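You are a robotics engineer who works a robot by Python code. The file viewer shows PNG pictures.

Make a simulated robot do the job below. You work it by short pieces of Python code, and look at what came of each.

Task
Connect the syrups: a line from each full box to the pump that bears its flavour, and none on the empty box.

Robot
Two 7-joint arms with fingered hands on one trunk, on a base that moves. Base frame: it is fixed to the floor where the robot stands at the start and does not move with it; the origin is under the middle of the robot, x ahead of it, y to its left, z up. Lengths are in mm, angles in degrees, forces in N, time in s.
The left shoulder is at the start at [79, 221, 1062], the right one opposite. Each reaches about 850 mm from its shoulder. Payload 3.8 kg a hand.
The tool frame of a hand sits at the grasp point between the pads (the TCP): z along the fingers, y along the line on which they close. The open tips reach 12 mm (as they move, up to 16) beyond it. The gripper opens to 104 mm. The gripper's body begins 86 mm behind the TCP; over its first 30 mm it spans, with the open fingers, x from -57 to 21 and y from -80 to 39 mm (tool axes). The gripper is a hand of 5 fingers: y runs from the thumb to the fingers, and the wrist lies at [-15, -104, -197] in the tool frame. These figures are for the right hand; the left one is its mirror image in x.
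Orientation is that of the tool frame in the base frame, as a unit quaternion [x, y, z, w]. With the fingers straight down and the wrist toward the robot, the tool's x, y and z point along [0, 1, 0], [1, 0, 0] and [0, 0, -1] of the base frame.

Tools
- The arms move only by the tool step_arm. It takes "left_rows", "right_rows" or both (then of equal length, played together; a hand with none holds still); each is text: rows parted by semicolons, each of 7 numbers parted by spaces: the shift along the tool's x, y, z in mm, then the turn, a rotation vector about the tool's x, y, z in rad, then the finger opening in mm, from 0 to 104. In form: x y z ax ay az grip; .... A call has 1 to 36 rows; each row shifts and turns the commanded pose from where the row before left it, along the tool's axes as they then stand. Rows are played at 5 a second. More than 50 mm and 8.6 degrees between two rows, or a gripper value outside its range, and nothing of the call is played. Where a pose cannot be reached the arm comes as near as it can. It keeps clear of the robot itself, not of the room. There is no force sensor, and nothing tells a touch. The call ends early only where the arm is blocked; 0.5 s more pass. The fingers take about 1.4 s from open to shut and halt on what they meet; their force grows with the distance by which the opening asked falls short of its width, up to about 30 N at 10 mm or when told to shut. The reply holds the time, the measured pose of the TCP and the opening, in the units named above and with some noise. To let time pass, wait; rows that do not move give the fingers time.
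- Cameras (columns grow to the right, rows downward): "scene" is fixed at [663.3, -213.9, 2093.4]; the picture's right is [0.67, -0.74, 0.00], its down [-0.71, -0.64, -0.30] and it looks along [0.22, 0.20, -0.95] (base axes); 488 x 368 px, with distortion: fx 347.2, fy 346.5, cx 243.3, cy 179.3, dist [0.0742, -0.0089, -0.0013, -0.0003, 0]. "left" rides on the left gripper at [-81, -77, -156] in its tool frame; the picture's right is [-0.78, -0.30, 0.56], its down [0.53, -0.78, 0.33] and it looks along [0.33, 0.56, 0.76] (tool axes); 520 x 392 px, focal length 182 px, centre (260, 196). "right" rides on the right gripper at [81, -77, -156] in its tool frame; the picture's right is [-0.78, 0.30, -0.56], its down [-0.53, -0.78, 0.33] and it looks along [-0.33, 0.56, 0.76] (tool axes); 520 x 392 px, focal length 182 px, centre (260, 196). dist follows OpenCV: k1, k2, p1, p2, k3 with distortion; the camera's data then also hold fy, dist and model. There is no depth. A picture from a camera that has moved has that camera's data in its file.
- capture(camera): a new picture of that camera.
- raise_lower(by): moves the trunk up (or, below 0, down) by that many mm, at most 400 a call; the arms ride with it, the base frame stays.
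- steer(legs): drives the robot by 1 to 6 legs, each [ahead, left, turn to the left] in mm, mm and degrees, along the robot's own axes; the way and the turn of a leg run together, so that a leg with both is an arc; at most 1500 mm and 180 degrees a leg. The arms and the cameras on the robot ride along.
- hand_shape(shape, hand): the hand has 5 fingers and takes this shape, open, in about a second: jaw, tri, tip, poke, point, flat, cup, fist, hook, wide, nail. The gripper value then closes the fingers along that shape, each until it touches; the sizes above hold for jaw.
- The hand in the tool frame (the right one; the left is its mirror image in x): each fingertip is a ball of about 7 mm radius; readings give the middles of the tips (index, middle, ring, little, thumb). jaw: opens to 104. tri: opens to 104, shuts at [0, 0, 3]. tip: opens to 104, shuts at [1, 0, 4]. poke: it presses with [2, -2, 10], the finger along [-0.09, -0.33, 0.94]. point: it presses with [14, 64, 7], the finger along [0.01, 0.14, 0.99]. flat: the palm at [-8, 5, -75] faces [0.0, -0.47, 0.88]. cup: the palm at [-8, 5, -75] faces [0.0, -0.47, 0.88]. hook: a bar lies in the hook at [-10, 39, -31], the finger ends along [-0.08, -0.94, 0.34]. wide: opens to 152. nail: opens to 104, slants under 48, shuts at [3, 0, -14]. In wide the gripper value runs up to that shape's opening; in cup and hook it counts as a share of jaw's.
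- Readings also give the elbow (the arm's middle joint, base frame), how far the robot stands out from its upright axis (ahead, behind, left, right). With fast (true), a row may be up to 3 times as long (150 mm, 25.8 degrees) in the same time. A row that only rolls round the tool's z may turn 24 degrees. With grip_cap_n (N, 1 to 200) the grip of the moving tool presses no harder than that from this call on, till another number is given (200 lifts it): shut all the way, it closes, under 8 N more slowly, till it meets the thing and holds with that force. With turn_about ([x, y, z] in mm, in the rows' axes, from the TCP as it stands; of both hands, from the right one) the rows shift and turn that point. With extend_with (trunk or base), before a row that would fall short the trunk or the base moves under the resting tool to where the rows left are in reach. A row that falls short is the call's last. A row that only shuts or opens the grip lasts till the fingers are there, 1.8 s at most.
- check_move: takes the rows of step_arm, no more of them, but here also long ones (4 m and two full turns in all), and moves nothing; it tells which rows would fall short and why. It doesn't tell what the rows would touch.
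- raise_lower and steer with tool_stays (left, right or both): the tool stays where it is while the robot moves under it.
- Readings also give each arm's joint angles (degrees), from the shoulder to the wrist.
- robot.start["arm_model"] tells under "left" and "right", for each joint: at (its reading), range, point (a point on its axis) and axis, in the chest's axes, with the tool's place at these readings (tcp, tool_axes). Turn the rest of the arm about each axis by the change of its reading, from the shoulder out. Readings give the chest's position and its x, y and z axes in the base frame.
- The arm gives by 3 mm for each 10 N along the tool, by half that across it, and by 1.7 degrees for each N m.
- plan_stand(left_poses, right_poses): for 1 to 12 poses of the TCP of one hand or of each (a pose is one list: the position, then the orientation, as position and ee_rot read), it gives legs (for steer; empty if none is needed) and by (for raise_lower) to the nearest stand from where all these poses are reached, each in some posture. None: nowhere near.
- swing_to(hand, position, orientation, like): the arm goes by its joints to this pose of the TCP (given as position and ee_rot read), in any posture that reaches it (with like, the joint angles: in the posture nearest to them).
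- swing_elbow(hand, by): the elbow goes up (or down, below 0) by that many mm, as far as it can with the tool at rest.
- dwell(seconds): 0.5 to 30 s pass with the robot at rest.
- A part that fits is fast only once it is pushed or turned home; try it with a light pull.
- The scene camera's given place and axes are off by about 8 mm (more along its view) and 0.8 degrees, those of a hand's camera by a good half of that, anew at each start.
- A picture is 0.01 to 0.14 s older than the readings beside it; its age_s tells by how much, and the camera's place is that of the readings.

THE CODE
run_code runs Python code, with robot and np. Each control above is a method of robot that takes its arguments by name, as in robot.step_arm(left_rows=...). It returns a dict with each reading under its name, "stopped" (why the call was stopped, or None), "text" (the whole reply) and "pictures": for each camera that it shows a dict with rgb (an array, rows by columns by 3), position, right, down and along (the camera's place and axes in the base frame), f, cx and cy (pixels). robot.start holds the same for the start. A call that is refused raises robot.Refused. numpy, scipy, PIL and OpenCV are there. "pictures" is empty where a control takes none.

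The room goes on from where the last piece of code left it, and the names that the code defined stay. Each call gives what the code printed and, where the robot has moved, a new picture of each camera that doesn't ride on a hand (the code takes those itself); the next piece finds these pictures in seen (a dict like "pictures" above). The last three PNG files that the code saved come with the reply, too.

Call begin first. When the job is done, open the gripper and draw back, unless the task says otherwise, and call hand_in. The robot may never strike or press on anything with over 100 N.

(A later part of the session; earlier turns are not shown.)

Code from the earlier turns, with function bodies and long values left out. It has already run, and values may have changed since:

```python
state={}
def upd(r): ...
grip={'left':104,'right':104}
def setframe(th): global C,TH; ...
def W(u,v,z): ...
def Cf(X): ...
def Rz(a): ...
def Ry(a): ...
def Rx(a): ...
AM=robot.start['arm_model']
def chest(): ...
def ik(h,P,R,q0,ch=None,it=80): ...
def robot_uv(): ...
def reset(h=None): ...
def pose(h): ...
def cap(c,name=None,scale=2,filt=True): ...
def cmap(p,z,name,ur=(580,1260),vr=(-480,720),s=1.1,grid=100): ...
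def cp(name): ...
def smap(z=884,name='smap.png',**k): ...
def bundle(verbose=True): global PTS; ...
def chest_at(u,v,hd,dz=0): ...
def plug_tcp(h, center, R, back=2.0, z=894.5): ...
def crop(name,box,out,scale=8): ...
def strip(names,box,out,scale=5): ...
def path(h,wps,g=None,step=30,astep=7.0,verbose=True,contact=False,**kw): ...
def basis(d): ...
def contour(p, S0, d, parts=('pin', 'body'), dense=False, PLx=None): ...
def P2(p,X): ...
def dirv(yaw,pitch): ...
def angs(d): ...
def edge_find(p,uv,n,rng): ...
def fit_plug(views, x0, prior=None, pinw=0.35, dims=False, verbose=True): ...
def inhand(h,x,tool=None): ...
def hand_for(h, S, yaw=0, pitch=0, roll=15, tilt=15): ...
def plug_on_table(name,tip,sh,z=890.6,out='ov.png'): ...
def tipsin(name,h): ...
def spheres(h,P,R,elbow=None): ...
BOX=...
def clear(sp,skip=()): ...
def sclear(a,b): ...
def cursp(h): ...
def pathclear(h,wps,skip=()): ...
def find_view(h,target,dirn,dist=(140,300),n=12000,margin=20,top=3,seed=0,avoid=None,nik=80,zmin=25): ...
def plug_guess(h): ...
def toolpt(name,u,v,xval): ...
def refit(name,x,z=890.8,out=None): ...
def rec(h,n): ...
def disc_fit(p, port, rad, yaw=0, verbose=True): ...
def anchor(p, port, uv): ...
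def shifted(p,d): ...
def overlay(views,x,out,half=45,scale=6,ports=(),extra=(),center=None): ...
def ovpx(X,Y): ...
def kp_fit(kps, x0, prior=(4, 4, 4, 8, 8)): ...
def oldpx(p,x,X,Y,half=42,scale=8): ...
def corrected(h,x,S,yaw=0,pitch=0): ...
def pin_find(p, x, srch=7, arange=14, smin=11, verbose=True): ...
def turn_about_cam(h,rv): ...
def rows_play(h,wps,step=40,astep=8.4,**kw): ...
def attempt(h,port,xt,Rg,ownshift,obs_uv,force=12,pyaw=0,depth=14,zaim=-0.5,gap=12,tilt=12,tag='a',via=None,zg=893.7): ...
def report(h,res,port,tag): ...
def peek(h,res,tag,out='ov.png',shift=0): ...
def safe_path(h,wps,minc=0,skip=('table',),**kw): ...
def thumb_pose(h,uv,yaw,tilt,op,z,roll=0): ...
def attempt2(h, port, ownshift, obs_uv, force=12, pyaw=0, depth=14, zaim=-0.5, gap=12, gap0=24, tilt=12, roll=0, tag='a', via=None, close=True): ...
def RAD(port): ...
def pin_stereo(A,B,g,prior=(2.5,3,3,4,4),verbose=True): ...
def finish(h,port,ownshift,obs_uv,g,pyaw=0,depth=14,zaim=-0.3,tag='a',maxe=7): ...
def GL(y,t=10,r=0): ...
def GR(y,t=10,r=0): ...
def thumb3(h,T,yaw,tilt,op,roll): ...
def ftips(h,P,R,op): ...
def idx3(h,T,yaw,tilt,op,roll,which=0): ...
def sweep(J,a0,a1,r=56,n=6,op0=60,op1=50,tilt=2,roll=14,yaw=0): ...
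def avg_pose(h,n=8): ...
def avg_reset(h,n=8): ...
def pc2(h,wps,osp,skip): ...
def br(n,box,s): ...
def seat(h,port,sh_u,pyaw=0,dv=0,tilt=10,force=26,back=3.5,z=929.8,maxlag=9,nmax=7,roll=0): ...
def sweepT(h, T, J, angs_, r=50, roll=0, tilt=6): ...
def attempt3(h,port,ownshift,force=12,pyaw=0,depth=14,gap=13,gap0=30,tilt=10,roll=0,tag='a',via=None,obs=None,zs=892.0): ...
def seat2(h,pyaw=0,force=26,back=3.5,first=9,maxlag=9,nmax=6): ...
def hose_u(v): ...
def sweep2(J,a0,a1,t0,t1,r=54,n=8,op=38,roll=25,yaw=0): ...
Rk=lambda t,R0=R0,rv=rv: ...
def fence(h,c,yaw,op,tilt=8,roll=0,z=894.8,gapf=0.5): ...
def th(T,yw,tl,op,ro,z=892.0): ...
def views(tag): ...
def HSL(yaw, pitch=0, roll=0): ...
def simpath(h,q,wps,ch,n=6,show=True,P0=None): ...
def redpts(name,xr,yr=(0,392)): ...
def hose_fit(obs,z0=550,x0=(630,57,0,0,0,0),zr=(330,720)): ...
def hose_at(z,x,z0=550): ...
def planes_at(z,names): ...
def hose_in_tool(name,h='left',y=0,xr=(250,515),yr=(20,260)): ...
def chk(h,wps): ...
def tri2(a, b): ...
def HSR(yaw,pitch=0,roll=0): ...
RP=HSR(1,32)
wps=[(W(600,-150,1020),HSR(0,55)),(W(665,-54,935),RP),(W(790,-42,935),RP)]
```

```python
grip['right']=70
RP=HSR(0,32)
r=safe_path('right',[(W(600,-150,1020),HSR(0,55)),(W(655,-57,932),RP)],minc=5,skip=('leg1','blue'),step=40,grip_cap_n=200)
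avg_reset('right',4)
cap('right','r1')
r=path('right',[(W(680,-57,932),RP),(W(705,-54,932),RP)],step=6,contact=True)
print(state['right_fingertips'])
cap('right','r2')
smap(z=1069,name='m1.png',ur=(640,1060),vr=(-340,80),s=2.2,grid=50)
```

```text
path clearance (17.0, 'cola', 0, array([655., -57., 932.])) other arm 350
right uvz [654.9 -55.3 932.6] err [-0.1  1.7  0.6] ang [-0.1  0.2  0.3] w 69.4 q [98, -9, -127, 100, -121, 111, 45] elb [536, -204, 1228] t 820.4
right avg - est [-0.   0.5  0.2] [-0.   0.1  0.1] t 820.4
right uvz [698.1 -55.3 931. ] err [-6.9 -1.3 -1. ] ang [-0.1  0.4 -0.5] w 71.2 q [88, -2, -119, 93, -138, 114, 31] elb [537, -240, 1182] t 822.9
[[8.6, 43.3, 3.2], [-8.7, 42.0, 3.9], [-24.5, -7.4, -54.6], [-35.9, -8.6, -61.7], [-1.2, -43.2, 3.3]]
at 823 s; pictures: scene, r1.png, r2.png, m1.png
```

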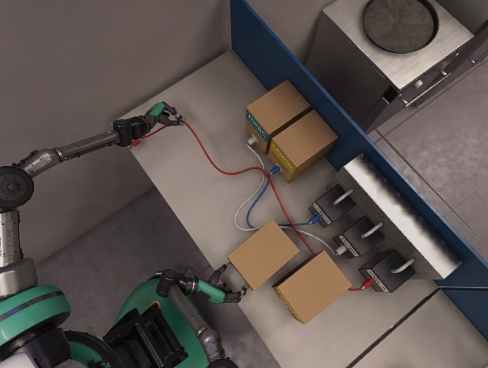

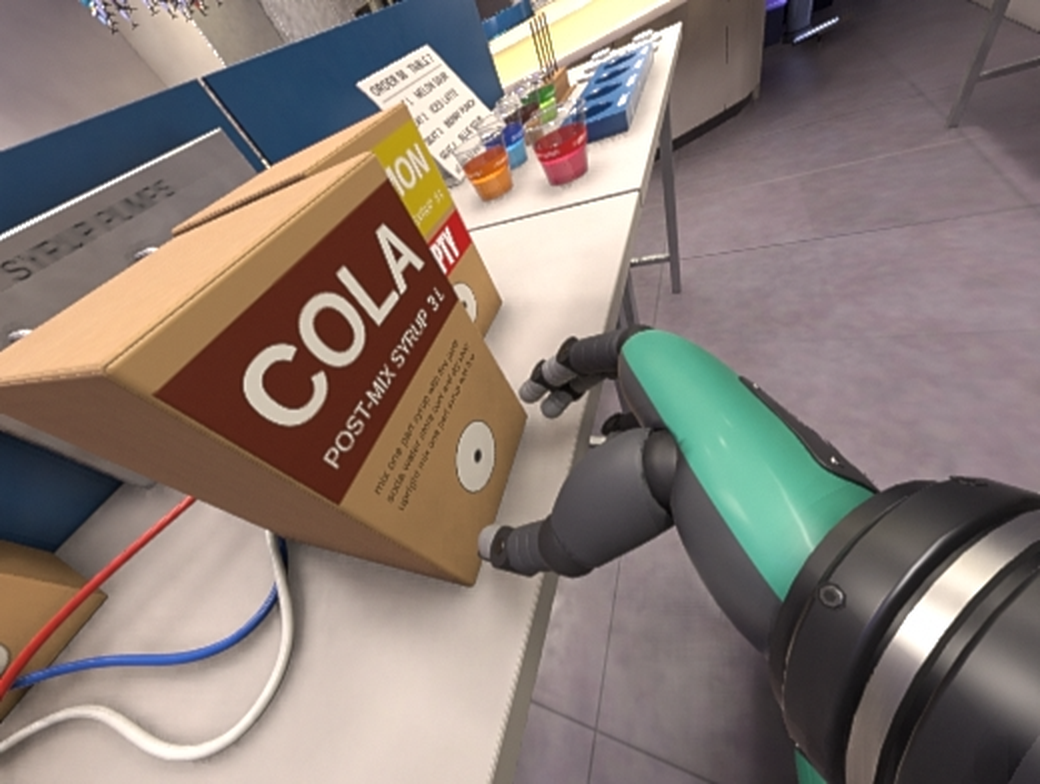

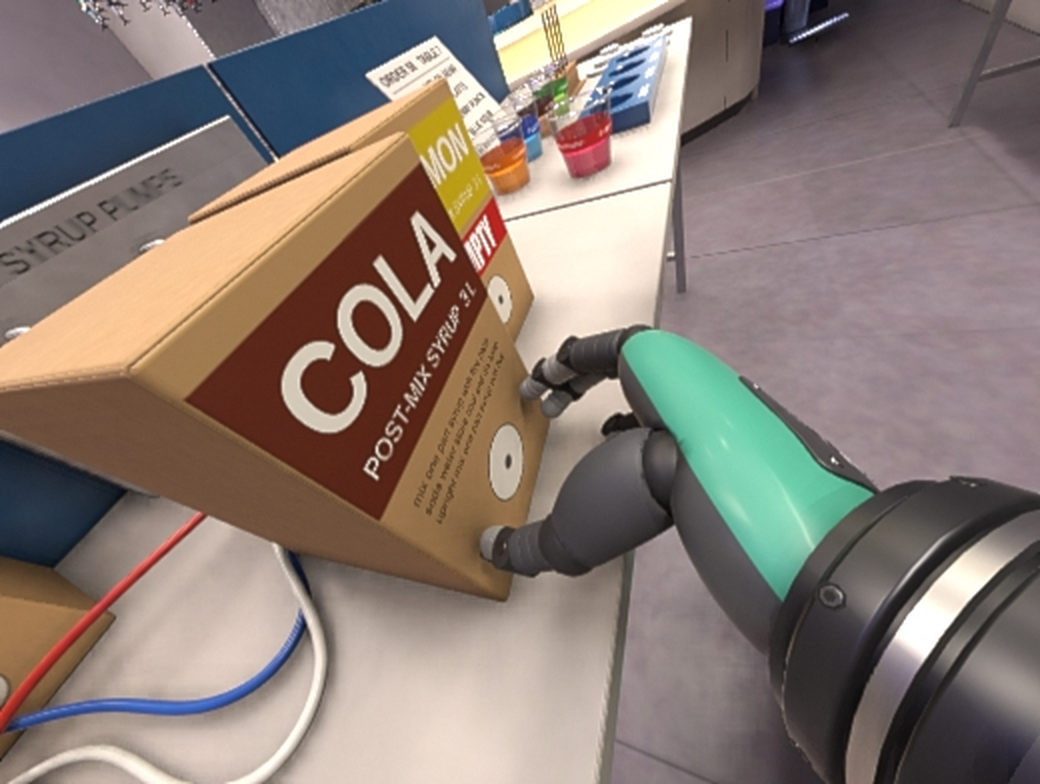

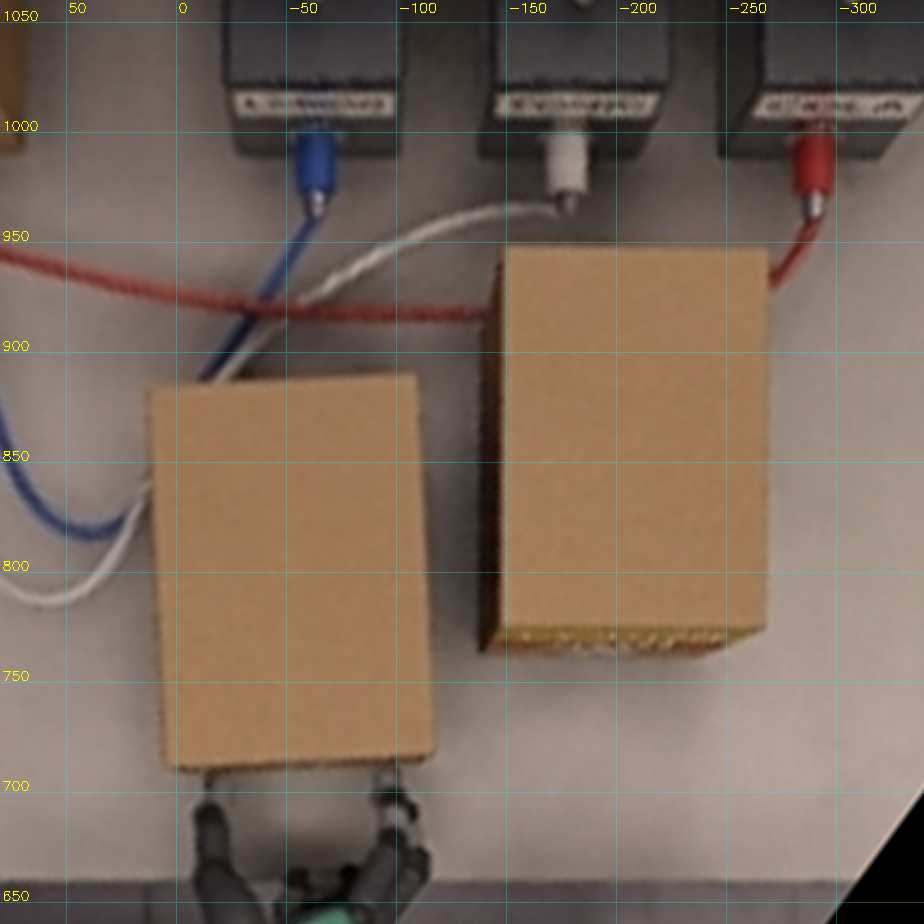

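```python
r=path('right',[(W(758,-49,932),RP)],step=7,contact=True)
smap(z=1069,name='m0.png',ur=(640,1060),vr=(-340,220),s=1.8,grid=50)
cap('right','r2')
```

```text
right uvz [750.  -50.8 933.4] err [-8.  -1.8  1.4] ang [-0.2  0.3 -0.6] w 70.4 q [84, -2, -114, 82, -145, 110, 20] elb [534, -239, 1164] t 825.0
at 825 s; pictures: scene, m0.png, r2.png
```

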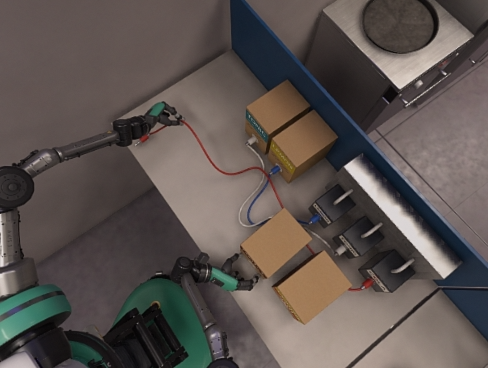

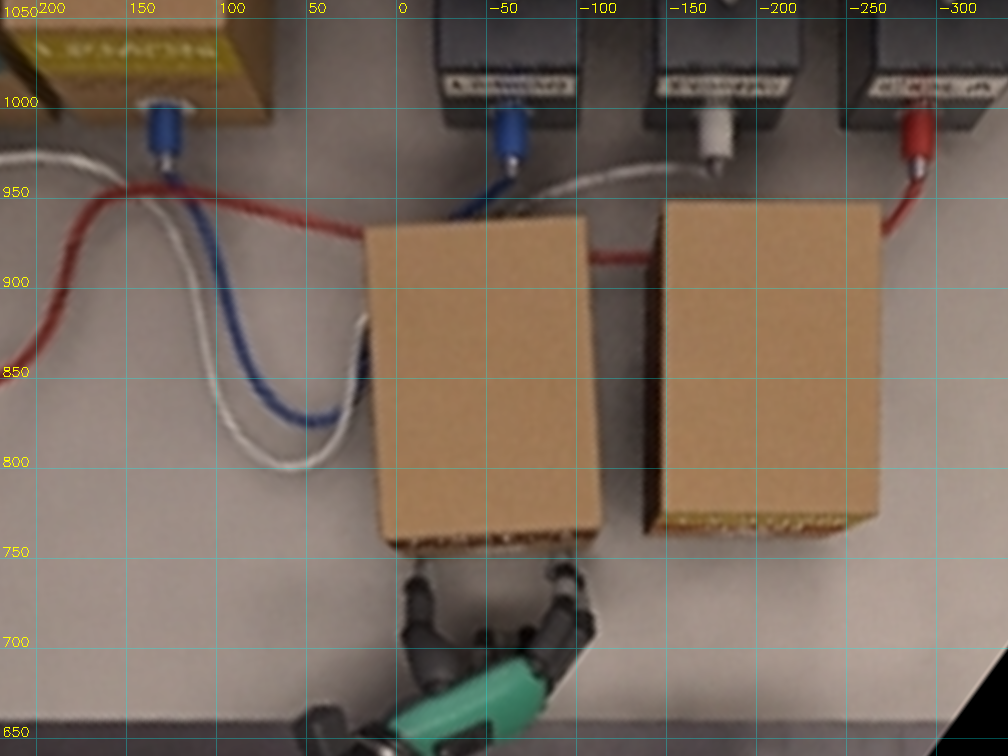

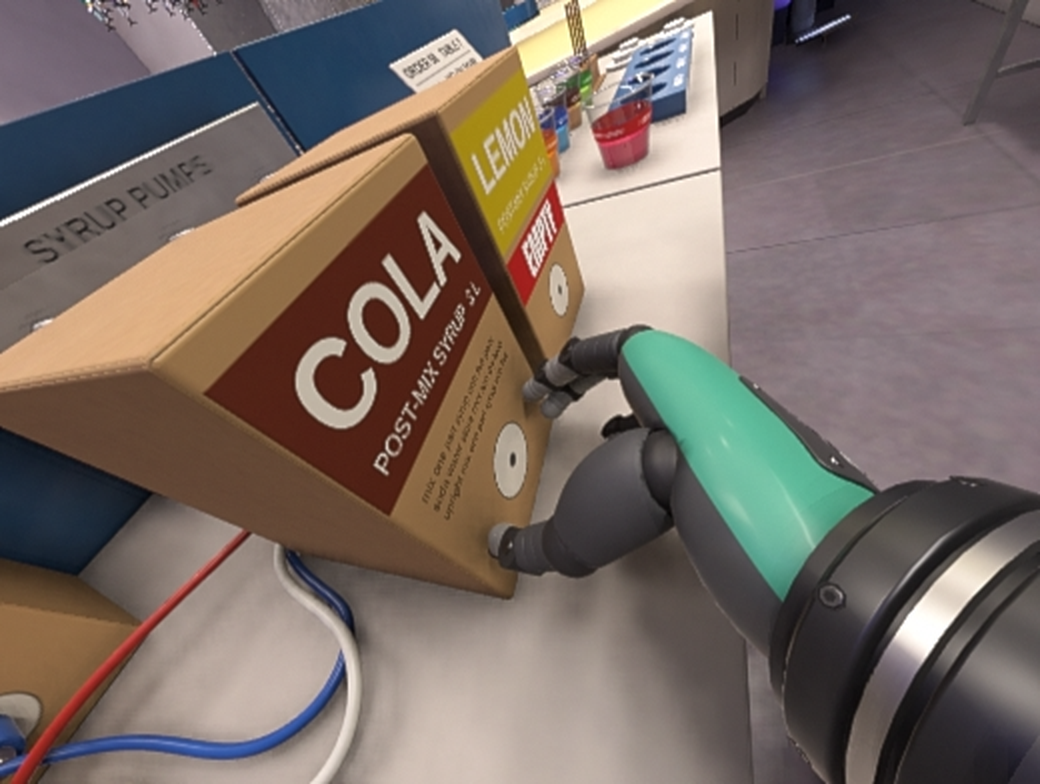

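```python
r=path('right',[(W(787,-44,932),RP)],step=6,contact=True)
r=path('right',[(W(745,-46,932),RP)],step=15)
smap(z=1069,name='m0.png',ur=(640,1060),vr=(-340,220),s=1.8,grid=50)
cap('right','r2')
cmap(cp('snow'),886,'m1.png',ur=(600,1240),vr=(-480,700),s=0.9)
```

```text
right uvz [780.3 -46.4 933.5] err [-6.7 -2.4  1.5] ang [-0.2  0.2 -0.6] w 68.3 q [80, -2, -108, 75, -153, 108, 13] elb [530, -234, 1145] t 826.7
right uvz [745.1 -47.6 932.3] err [ 0.1 -1.6  0.3] ang [-0.2  0.1 -0.2] w 70.1 q [84, -2, -114, 84, -145, 111, 22] elb [534, -244, 1164] t 828.3
at 828 s; pictures: scene, m0.png, r2.png, m1.png
```

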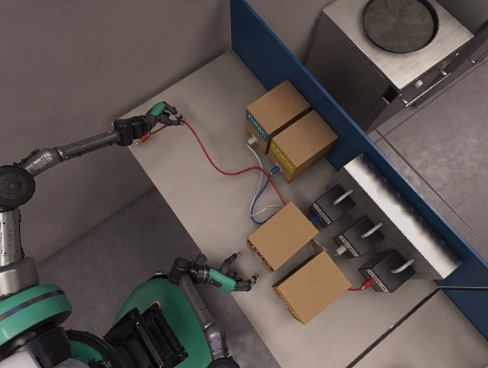

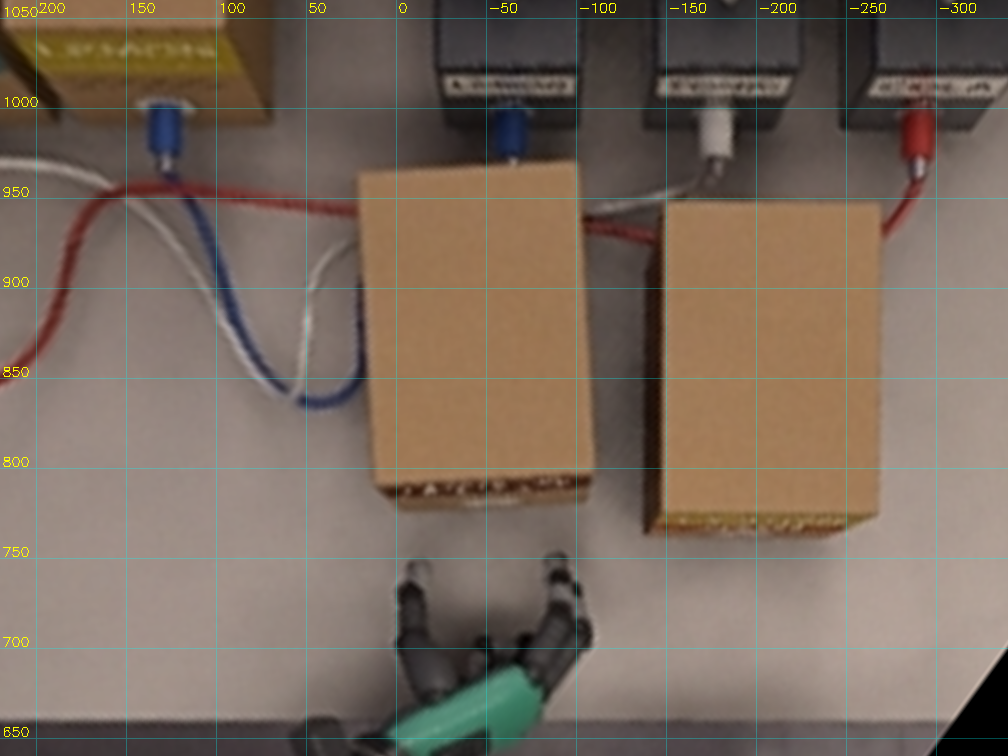

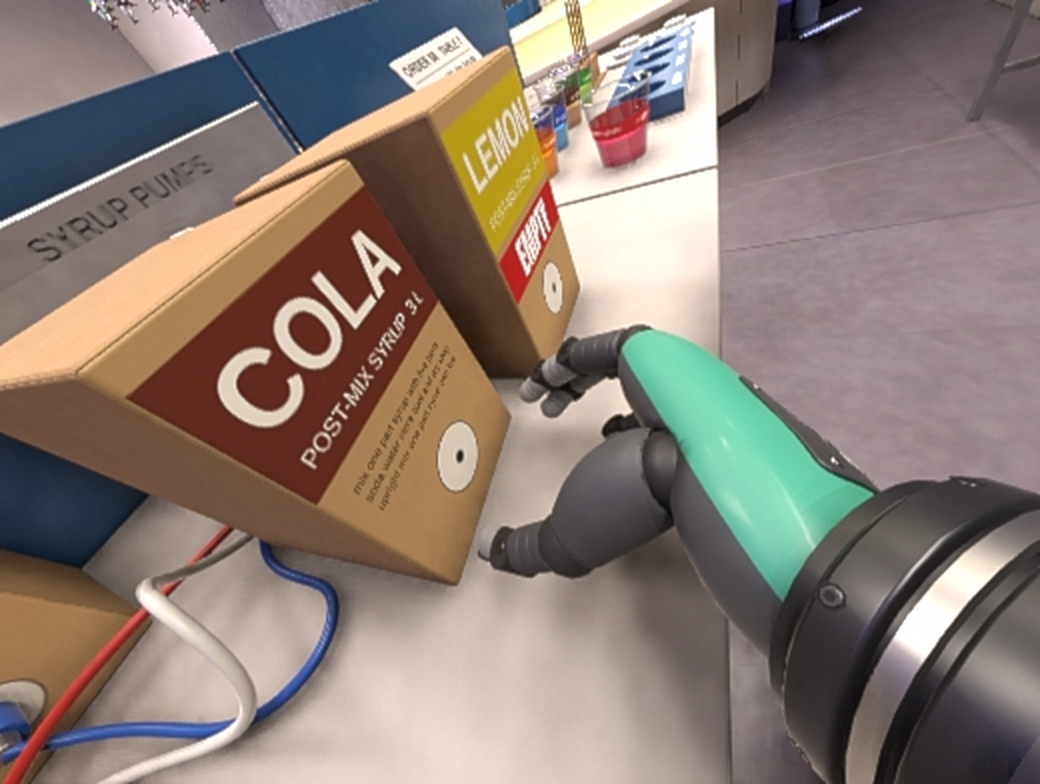

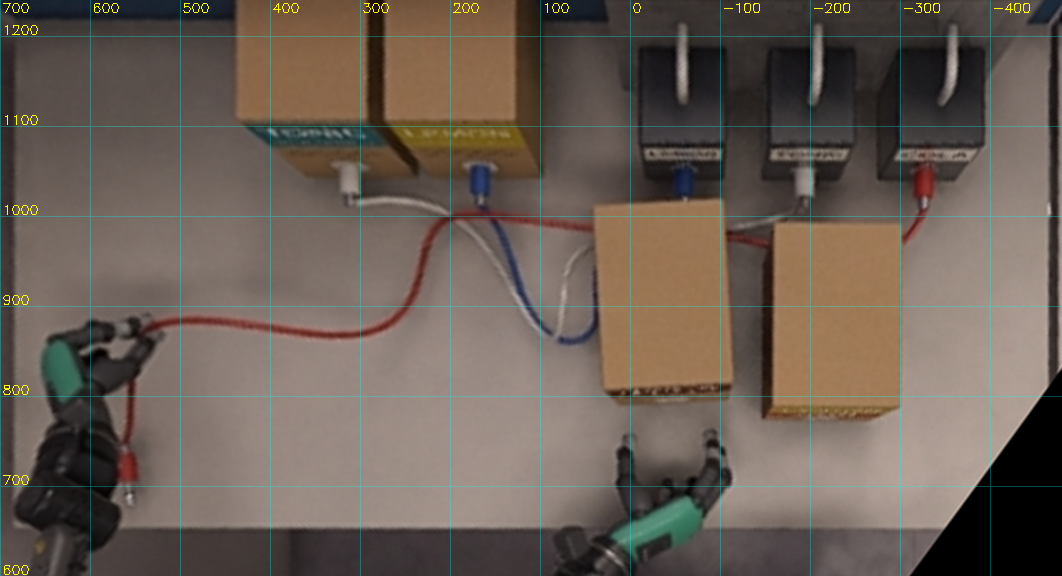

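```python
BOX['cola']=(790,972,-111,22,880,1069)
RP2=HSR(-3,32)
r=safe_path('right',[(W(720,-60,935),RP),(W(725,-207,932),RP2),(W(752,-207,932),RP2)],minc=-1,skip=('leg1','blue'),step=35)
r=path('right',[(W(761,-207,932),RP2),(W(781,-200,932),RP2)],step=5,contact=True)
r=path('right',[(W(740,-200,935),RP2)],step=15)
smap(z=1069,name='m0.png',ur=(640,1060),vr=(-340,220),s=1.8,grid=50)
print(state['left_fingertips'])
```

```text
path clearance (-0.0, 'empty', 0, array([ 752., -207.,  932.])) other arm 330
right uvz [ 752.1 -209.8  933. ] err [ 0.1 -2.8  1. ] ang [ 0.  -0.5 -0.4] w 70.2 q [98, 18, -131, 104, -140, 101, 33] elb [533, -345, 1233] t 830.3
right uvz [ 778.4 -200.8  931.6] err [-2.6 -0.8 -0.4] ang [0.3 0.  0. ] w 69.2 q [98, 16, -130, 98, -140, 98, 29] elb [537, -335, 1230] t 831.9
right uvz [ 738.4 -198.8  934.6] err [-1.6  1.2 -0.4] ang [ 0.5 -0.1  0.1] w 69.7 q [98, 18, -130, 106, -140, 103, 34] elb [533, -345, 1232] t 832.9
[[-8.8, 3.1, 3.4], [9.7, 2.8, 4.2], [24.8, -4.6, -65.8], [36.4, -4.8, -70.6], [1.1, -7.1, 3.8]]
at 833 s; pictures: scene, m0.png
```

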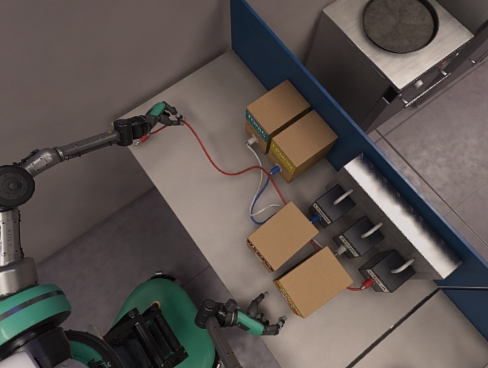

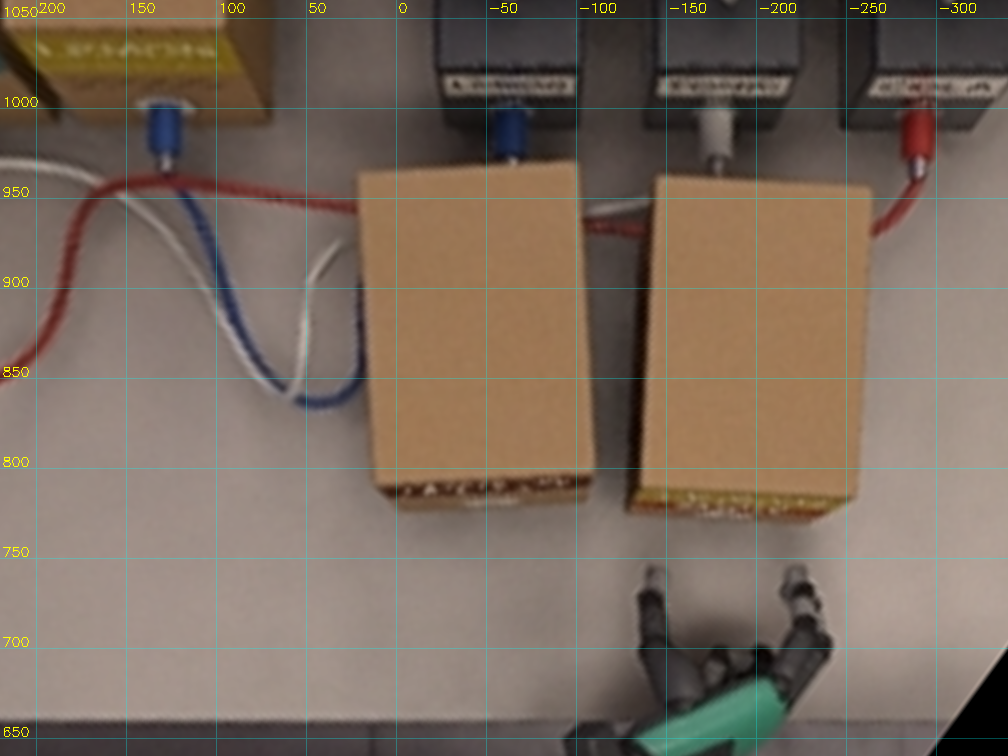

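```python
BOX['empty']=(783,963,-265,-134,880,1069)
r=safe_path('right',[(W(690,-300,980),HSR(0,40))],minc=20,skip=('leg1','blue'),step=40)
print(state['left_joint angles'],robot_uv())
lo,hi=np.array(AM['left']['range']).T
rng=np.random.default_rng(0)
def iks(h,P,R,ch=None,n=14):
    lo,hi=np.array(AM[h]['range']).T; out=[]
    for i in range(n):
        q0=state[h+'_joint angles'] if i==0 else lo+(hi-lo)*rng.uniform(0.15,0.85,7)
        q,ep,ea,el=ik(h,P,R,q0,ch,it=60)
        if ep<0.5 and ea<0.3 and not any(np.abs(q-o[0]).max()<40 for o in out): out.append((q,Cf(el),i))
    return out
for name,R,z in [('sup p10',HSL(0,10,-90),975),('sup p35',HSL(0,35,-90),950),('sup p60',HSL(0,60,-90),920),('GL60',GL(60,10,0),900),('GL40',GL(40,10,0),900),('mix',HSL(0,45,-60),930),('mix2',HSL(20,60,-45),910)]:
    print(name,'x',np.round(C.T@R[:,0],2).tolist())
    for q,el,i in iks('left',W(715,215,z),R): print('    ',i,q.round(),el.round())
```

```text
path clearance (26.7, 'table', 2, array([ 735., -209.,  939.])) other arm 474
right uvz [ 688.3 -298.4  981.1] err [-1.7  1.6  1.1] ang [-0.2  0.3 -0. ] w 69.7 q [115, 42, -138, 130, -142, 98, 23] elb [472, -452, 1291] t 834.3
[-43.3, 124.8, 6.4, 77.5, 64.2, -5.1, 124.8] [218.2 -51.2  -0.5]
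sup p10 x [-0.0, -1.0, -0.0]
     1 [  80.   78.  -98.  131. -150.   57.   75.] [ 341.  448. 1201.]
     3 [  14.   66.  -28.  131.   28.  -67. -125.] [ 303.  429. 1102.]
     4 [ -46.  118.   23.  131. -152.   47.   98.] [ 384.  421. 1301.]
     5 [   4.   53.  -15.  131. -155.   72.   42.] [ 283.  396. 1044.]
     8 [  68.   78.  -86.  131.   30.  -58. -108.] [ 337.  448. 1190.]
     11 [-41. 126.  16. 131.  26. -43. -73.] [ 399.  400. 1333.]
sup p35 x [-0.0, -1.0, -0.0]
     2 [ 22. -22.  18. 118. 157. 110. -27.] [365.  68. 977.]
     4 [  22.  -20.   17.  118.  -21. -111.  155.] [364.  76. 973.]
     5 [  55.   66.  -60.  118.   60.  -79. -131.] [ 373.  425. 1150.]
     6 [  88.   69.  -98.  118. -113.   69.   55.] [ 386.  430. 1211.]
     7 [-44. 130.  25. 118. -98.  43.  63.] [ 418.  382. 1341.]
sup p60 x [-0.0, -1.0, -0.0]
     1 [-57. 140.  34.  95. -62.  61.  34.] [ 469.  343. 1321.]
     2 [ 76.  54. -80.  95. -96.  91.  40.] [ 439.  389. 1172.]
     13 [  84.   55.  -91.   95.   88.  -87. -140.] [ 442.  390. 1194.]
GL60 x [-0.49, -0.85, -0.17]
     3 [  93.   28. -115.   67.  -84.  105.   11.] [ 522.  283. 1214.]
GL40 x [-0.75, -0.63, -0.17]
     4 [  95.   32. -115.   79.  -94.  103.    0.] [ 514.  300. 1222.]
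mix x [-0.35, -0.87, -0.35]
     1 [ 20. -20.   9. 112. 141. 106. -46.] [355.  75. 970.]
     3 [  19.  -16.    6.  112.  -36. -108.  137.] [355.  92. 964.]
     4 [  83.   58.  -94.  112. -120.   88.   35.] [ 430.  400. 1192.]
     5 [-54. 139.  34. 112. -99.  61.  45.] [ 463.  346. 1330.]
     10 [  79.   58.  -90.  112.   59.  -90. -146.] [ 427.  400. 1182.]
mix2 x [-0.33, -0.87, -0.35]
     2 [  91.   43. -105.   94. -103.   96.   34.] [ 484.  347. 1209.]
     3 [  83.   44.  -94.   94.   71. -102. -147.] [ 477.  351. 1181.]
     5 [  30.  -22.   11.   94.  -55. -114.  137.] [399.  66. 996.]
     6 [ 30. -22.  12.  94. 125. 114. -43.] [399.  64. 997.]
at 834 s; pictures: scene
```

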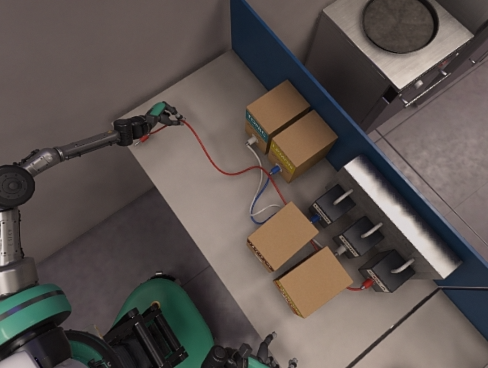

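```python
A1=(W(820,430,1130),HSL(-30,25,0))
for tgt in [HSL(-10,20,-60),HSL(0,30,-75),HSL(10,25,-60)]:
    wps=[A1,(W(760,300,1130),HSL(-20,15,-25)),(W(735,170,1100),HSL(-10,15,-45)),(W(725,190,975),tgt)]
    chk('left',wps)
# elbow-low equivalents of the present pose
P,R=pose('left')
for q,el,i in iks('left',P,R,n=20): print(i,q.round(),el.round())
print('final')
for q,el,i in iks('left',W(725,190,975),HSL(0,30,-75),n=20): print(i,q.round(),el.round())
```

```text
every row is in reach
left fingertips at the last pose, as now bent (base frame): [[756.0, 58.0, 974.0], [748.0, 45.0, 966.0], [679.0, 53.0, 988.0], [669.0, 45.0, 985.0], [752.0, 46.0, 978.0]]
every row is in reach
left fingertips at the last pose, as now bent (base frame): [[753.0, 60.0, 971.0], [748.0, 44.0, 968.0], [686.0, 38.0, 1005.0], [679.0, 27.0, 1005.0], [755.0, 48.0, 978.0]]
every row is in reach
left fingertips at the last pose, as now bent (base frame): [[753.0, 60.0, 974.0], [749.0, 46.0, 966.0], [685.0, 29.0, 994.0], [678.0, 18.0, 991.0], [754.0, 47.0, 977.0]]
0 [-46. 118.  17.  77.  72. -11. 108.] [ 382.  422. 1299.]
1 [ 31.  40.  10.  77.  35. -60.  52.] [ 380.  361. 1046.]
2 [ 85.  -6.  92.  77. -32. -62. -18.] [ 542.  166. 1183.]
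6 [ 74.  76. -78.  77.  64. -31.  86.] [ 348.  445. 1200.]
9 [  72.   76.  -75.   77. -117.   32.  -95.] [ 347.  445. 1197.]
final
1 [  71.   62.  -78.  121.   52.  -84. -130.] [ 406.  412. 1171.]
2 [  61.   60.  -67.  121. -131.   88.   47.] [ 401.  409. 1148.]
3 [  17.  -18.    5.  121.  -26. -105.  152.] [345.  83. 963.]
8 [ 18. -20.   6. 121. 152. 104. -30.] [345.  72. 967.]
at 835 s; pictures: scene
```

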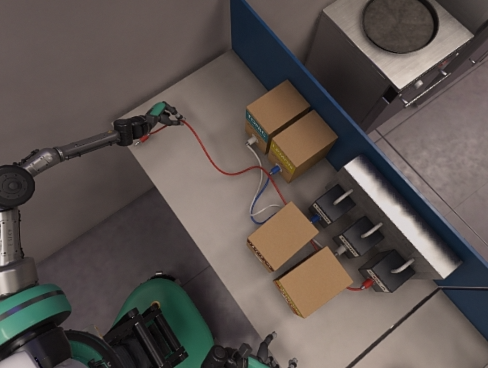

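```python
wps=[(W(830,450,1165),HSL(-30,25,0)),(W(760,300,1165),HSL(-20,15,-20)),(W(735,190,1160),HSL(-10,15,-30))]
r=safe_path('left',wps,minc=20,skip=('leg1','blue'),step=22,astep=5)
upd(robot.dwell(seconds=0.5))
cap('left','l15'); print(state['left_fingertips'])
cap('scene','snow',0); crop('snow',(100,80,360,320),'c2.png',4)
```

```text
path clearance (128.1, 'table', 0, array([ 848.,  468., 1029.])) other arm 243
left uvz [ 738.7  190.  1163.2] err [3.7 0.  3.2] ang [ 0.3  0.1 -0.2] w 0.0 q [37, 38, -25, 134, 2, -110, 157] elb [408, 336, 1041] t 839.8
[[-8.8, 3.1, 3.4], [9.7, 2.8, 4.2], [24.8, -4.6, -65.8], [36.4, -4.8, -70.6], [1.1, -7.1, 3.8]]
at 841 s; pictures: scene, l15.png, c2.png
```

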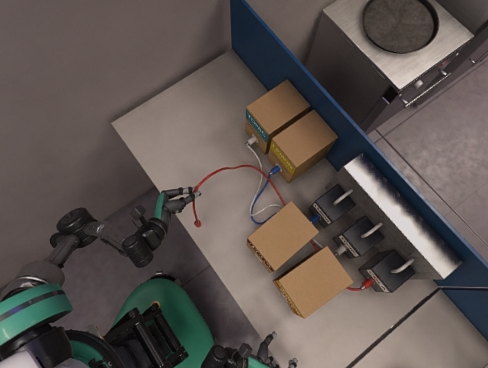

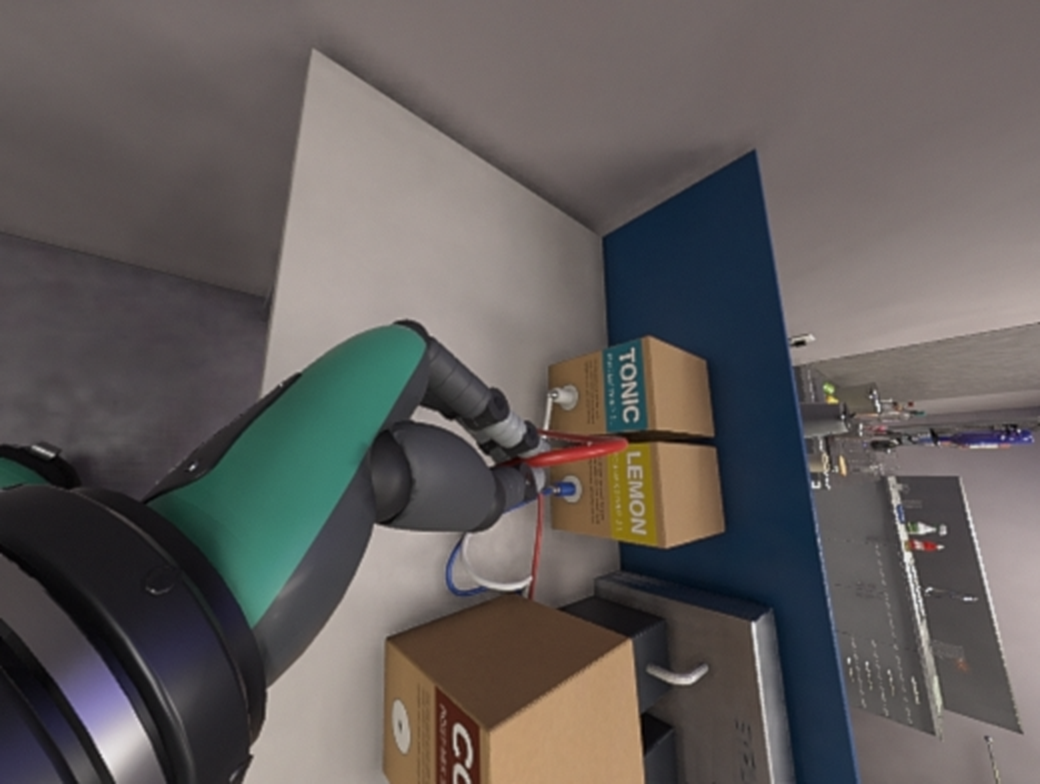

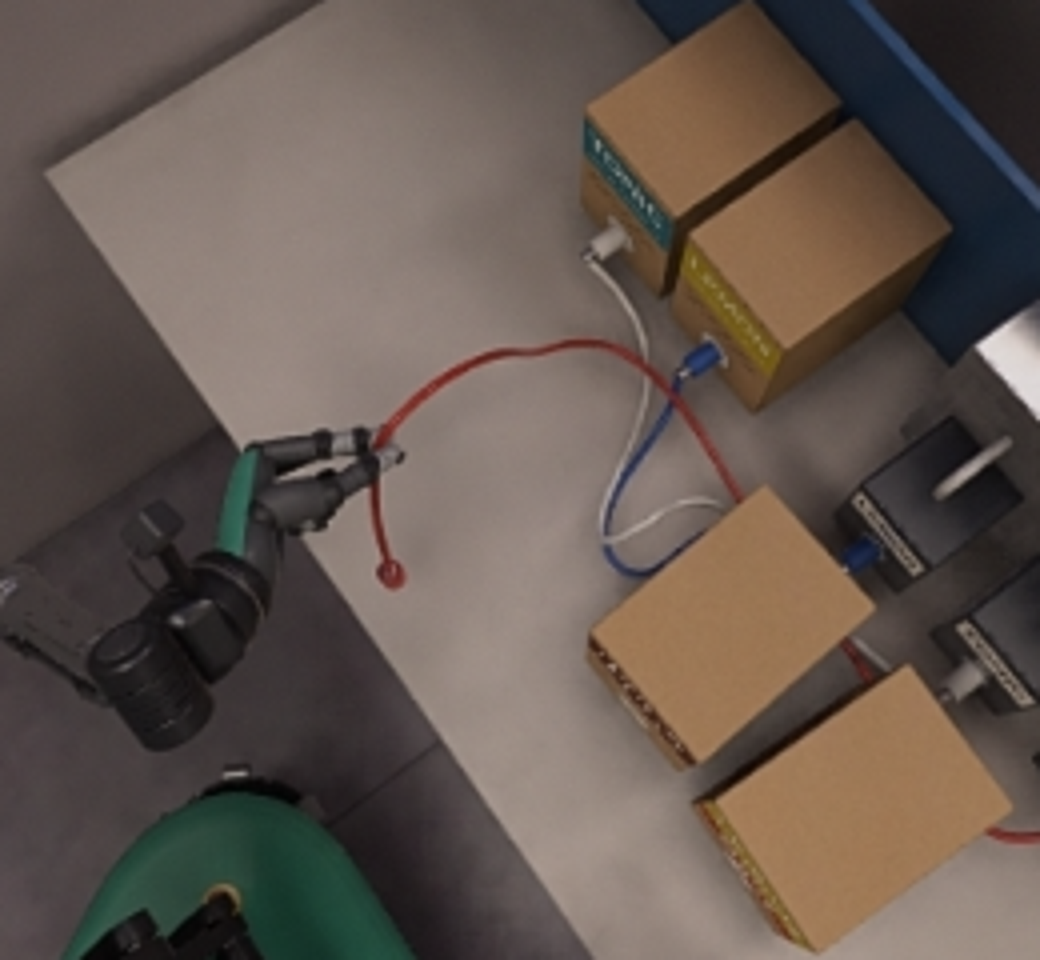

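```python
wps=[(W(765,130,1150),HSL(-8,15,-35)),(W(770,135,1110),HSL(-5,15,-45)),(W(770,175,1050),HSL(0,18,-55))]
fin=[(W(765,205,975),HSL(5,25,-65))]
if chk('left',wps+fin):
    r=safe_path('left',wps,minc=15,skip=('leg1','blue'),step=15,astep=4)
    cap('left','l15'); print(state['left_fingertips'])
    cap('scene','snow',0); crop('snow',(100,80,360,320),'c2.png',4)
```

```text
every row is in reach
left fingertips at the last pose, as now bent (base frame): [[793.0, 67.0, 971.0], [788.0, 52.0, 964.0], [723.0, 41.0, 994.0], [716.0, 30.0, 992.0], [794.0, 55.0, 976.0]]
path clearance (101.9, 'cola', 0, array([ 770.,  135., 1110.])) other arm 184
   !! large error
left uvz [ 764.7  175.2 1047.4] err [-5.3  0.2 -2.6] ang [0.2 0.1 0.2] w 0.0 q [23, 8, -15, 121, -19, -105, 164] elb [376, 200, 964] t 846.3
[[-8.8, 3.1, 3.4], [8.8, 3.9, 3.6], [24.8, -4.6, -65.8], [36.4, -4.8, -70.6], [1.1, -7.1, 3.8]]
at 847 s; pictures: scene, l15.png, c2.png
```

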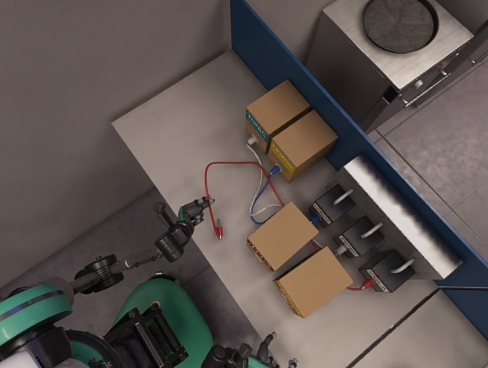

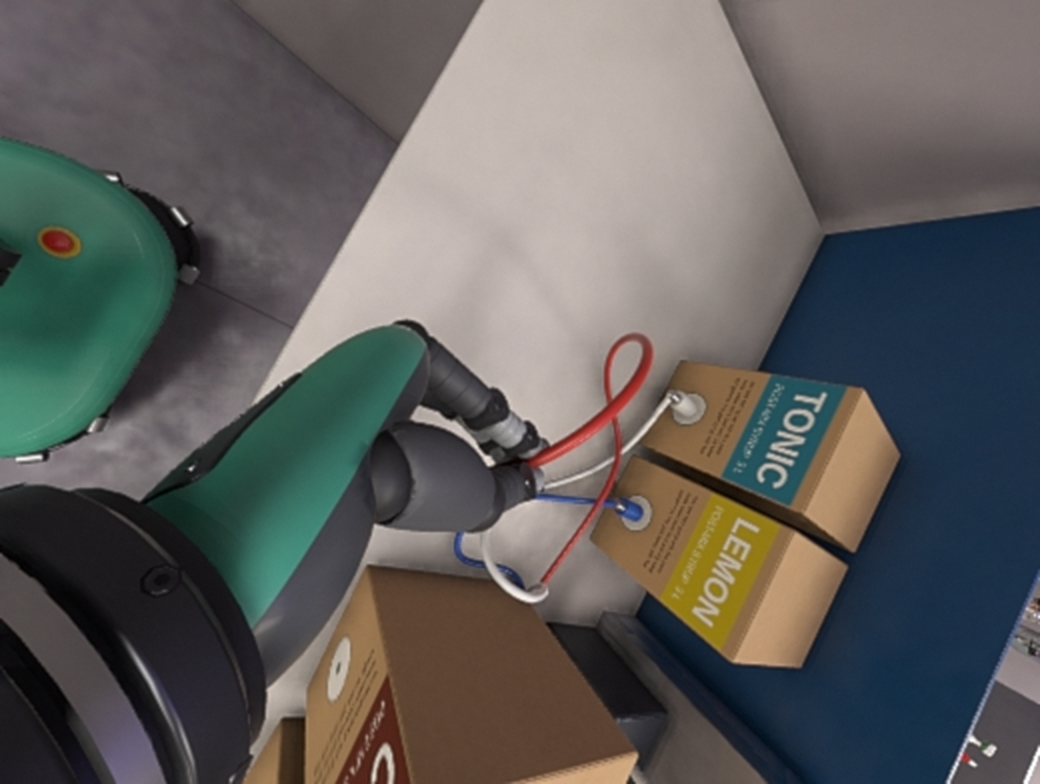

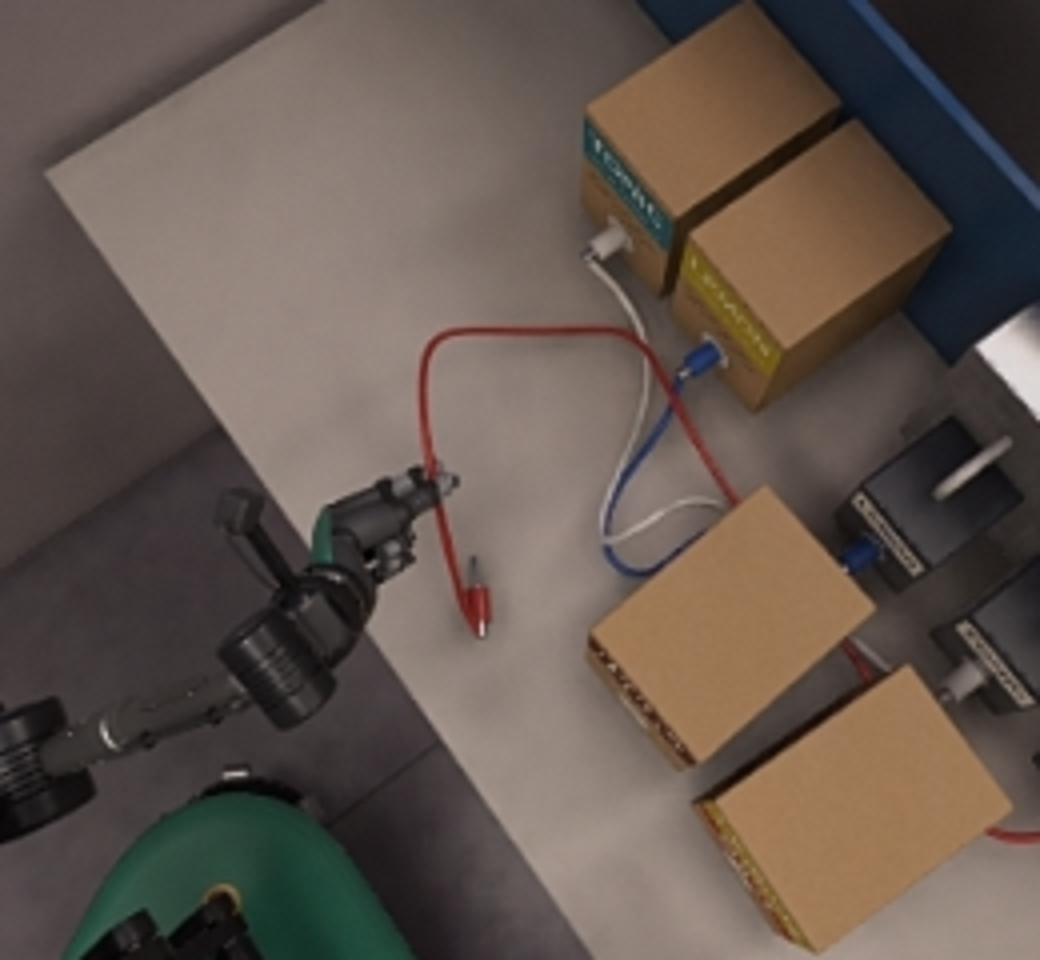

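```python
reset('left')
r=safe_path('right',[(W(620,-400,1000),HSR(0,40))],minc=20,skip=('leg1','blue'),step=40)
wa=[(W(760,140,1150),HSL(-10,12,-40)),(W(742,-30,1150),HSL(-20,10,-35))]
wb=[(W(742,-30,1125),HSL(-20,10,-35)),(W(742,40,1090),HSL(-15,10,-38)),(W(742,100,1045),HSL(-10,12,-45))]
wc=[(W(742,150,975),HSL(0,22,-60))]
if chk('left',wa+wb+wc):
    r=safe_path('left',wa,minc=15,skip=('leg1','blue'),step=18,astep=4)
    upd(robot.dwell(seconds=0.8))
    cap('left','l15'); print(state['left_fingertips'])
    cap('scene','snow',0); crop('snow',(120,120,360,340),'c2.png',4)
```

```text
path clearance (81.2, 'table', 2, array([ 683., -309.,  982.])) other arm 216
right hand would fall short: row 1 (row 1: joint 3, 4 at its end (1 is at the shoulder); short by 28.0 mm and 0.0 degrees; the last pose is in reach with the trunk moved by 50.0 mm; with extend_with the robot looks for a place from which the rows are in reach)
right fingertips at the last pose, as now bent (base frame): [[535.0, -553.0, 1004.0], [524.0, -550.0, 990.0], [478.0, -492.0, 1016.0], [466.0, -488.0, 1011.0], [544.0, -468.0, 998.0]]
Traceback (most recent call last):
  File "code234", line 2, in <module>
    r=safe_path('right',[(W(620,-400,1000),HSR(0,40))],minc=20,skip=('leg1','blue'),step=40)
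  File "code78", line 8, in safe_path
    if 'every row' not in r['text']: print(r['text'][:500]); raise Exception('out of reach')
                                                             ^^^^^^^^^^^^^^^^^^^^^^^^^^^^^^^
Exception: out of reach
at 847 s; pictures: scene
```

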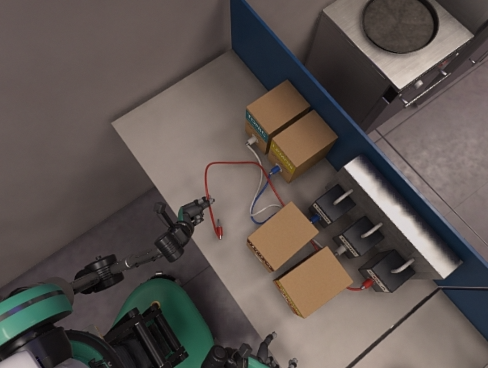

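```python
for w in [(W(670,-400,1040),HSR(-25,45)),(W(690,-400,1040),HSR(-10,55)),(W(700,-390,1000),HSR(-10,45))]:
    if chk('right',[w]):
        r=safe_path('right',[w],minc=20,skip=('leg1','blue'),step=40); break
wa=[(W(760,140,1150),HSL(-10,12,-40)),(W(742,-30,1150),HSL(-20,10,-35))]
wb=[(W(742,-30,1125),HSL(-20,10,-35)),(W(742,40,1090),HSL(-15,10,-38)),(W(742,100,1045),HSL(-10,12,-45))]
wc=[(W(742,150,975),HSL(0,22,-60))]
print(pathclear('left',wa+wb+wc,skip=('leg1','blue')))
print(chk('left',wa+wb+wc))
```

```text
every row is in reach
right fingertips at the last pose, as now bent (base frame): [[566.0, -559.0, 1043.0], [556.0, -551.0, 1030.0], [541.0, -480.0, 1061.0], [531.0, -472.0, 1057.0], [610.0, -486.0, 1038.0]]
path clearance (84.2, 'table', 2, array([ 688., -309.,  986.])) other arm 206
right uvz [ 668.2 -398.6 1041.5] err [-1.8  1.4  1.5] ang [0.1 0.  0. ] w 69.7 q [125, 54, -134, 127, -122, 108, 18] elb [420, -496, 1306] t 848.1
path clearance (35.0, 'cola', 0, array([ 742.,   34., 1093.])) other arm 83
35.0
every row is in reach
left fingertips at the last pose, as now bent (base frame): [[766.0, 15.0, 974.0], [760.0, 2.0, 966.0], [692.0, -3.0, 991.0], [684.0, -13.0, 988.0], [765.0, 3.0, 978.0]]
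True
at 848 s; pictures: scene
```

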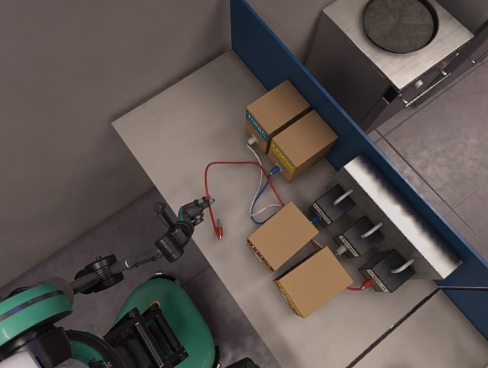

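```python
r=safe_path('left',wa,minc=15,skip=('leg1','blue'),step=18,astep=4)
upd(robot.dwell(seconds=0.8))
cap('left','l15'); print(state['left_fingertips'])
cap('scene','snow',0); crop('snow',(140,130,380,360),'c2.png',4)
cap('right','r1')
```

```text
path clearance (65.7, 'cola', 1, array([ 744.,  -15., 1150.])) other arm 90
left uvz [ 744.8  -29.1 1149.8] err [ 2.8  0.9 -0.2] ang [-0.   0.1 -0.4] w 0.0 q [39, 1, -43, 120, -27, -107, 156] elb [437, 155, 996] t 852.0
[[-8.8, 3.1, 3.4], [8.8, 3.9, 3.6], [24.8, -4.6, -65.8], [36.4, -4.8, -70.6], [1.1, -7.1, 3.8]]
at 854 s; pictures: scene, l15.png, c2.png, r1.png
```

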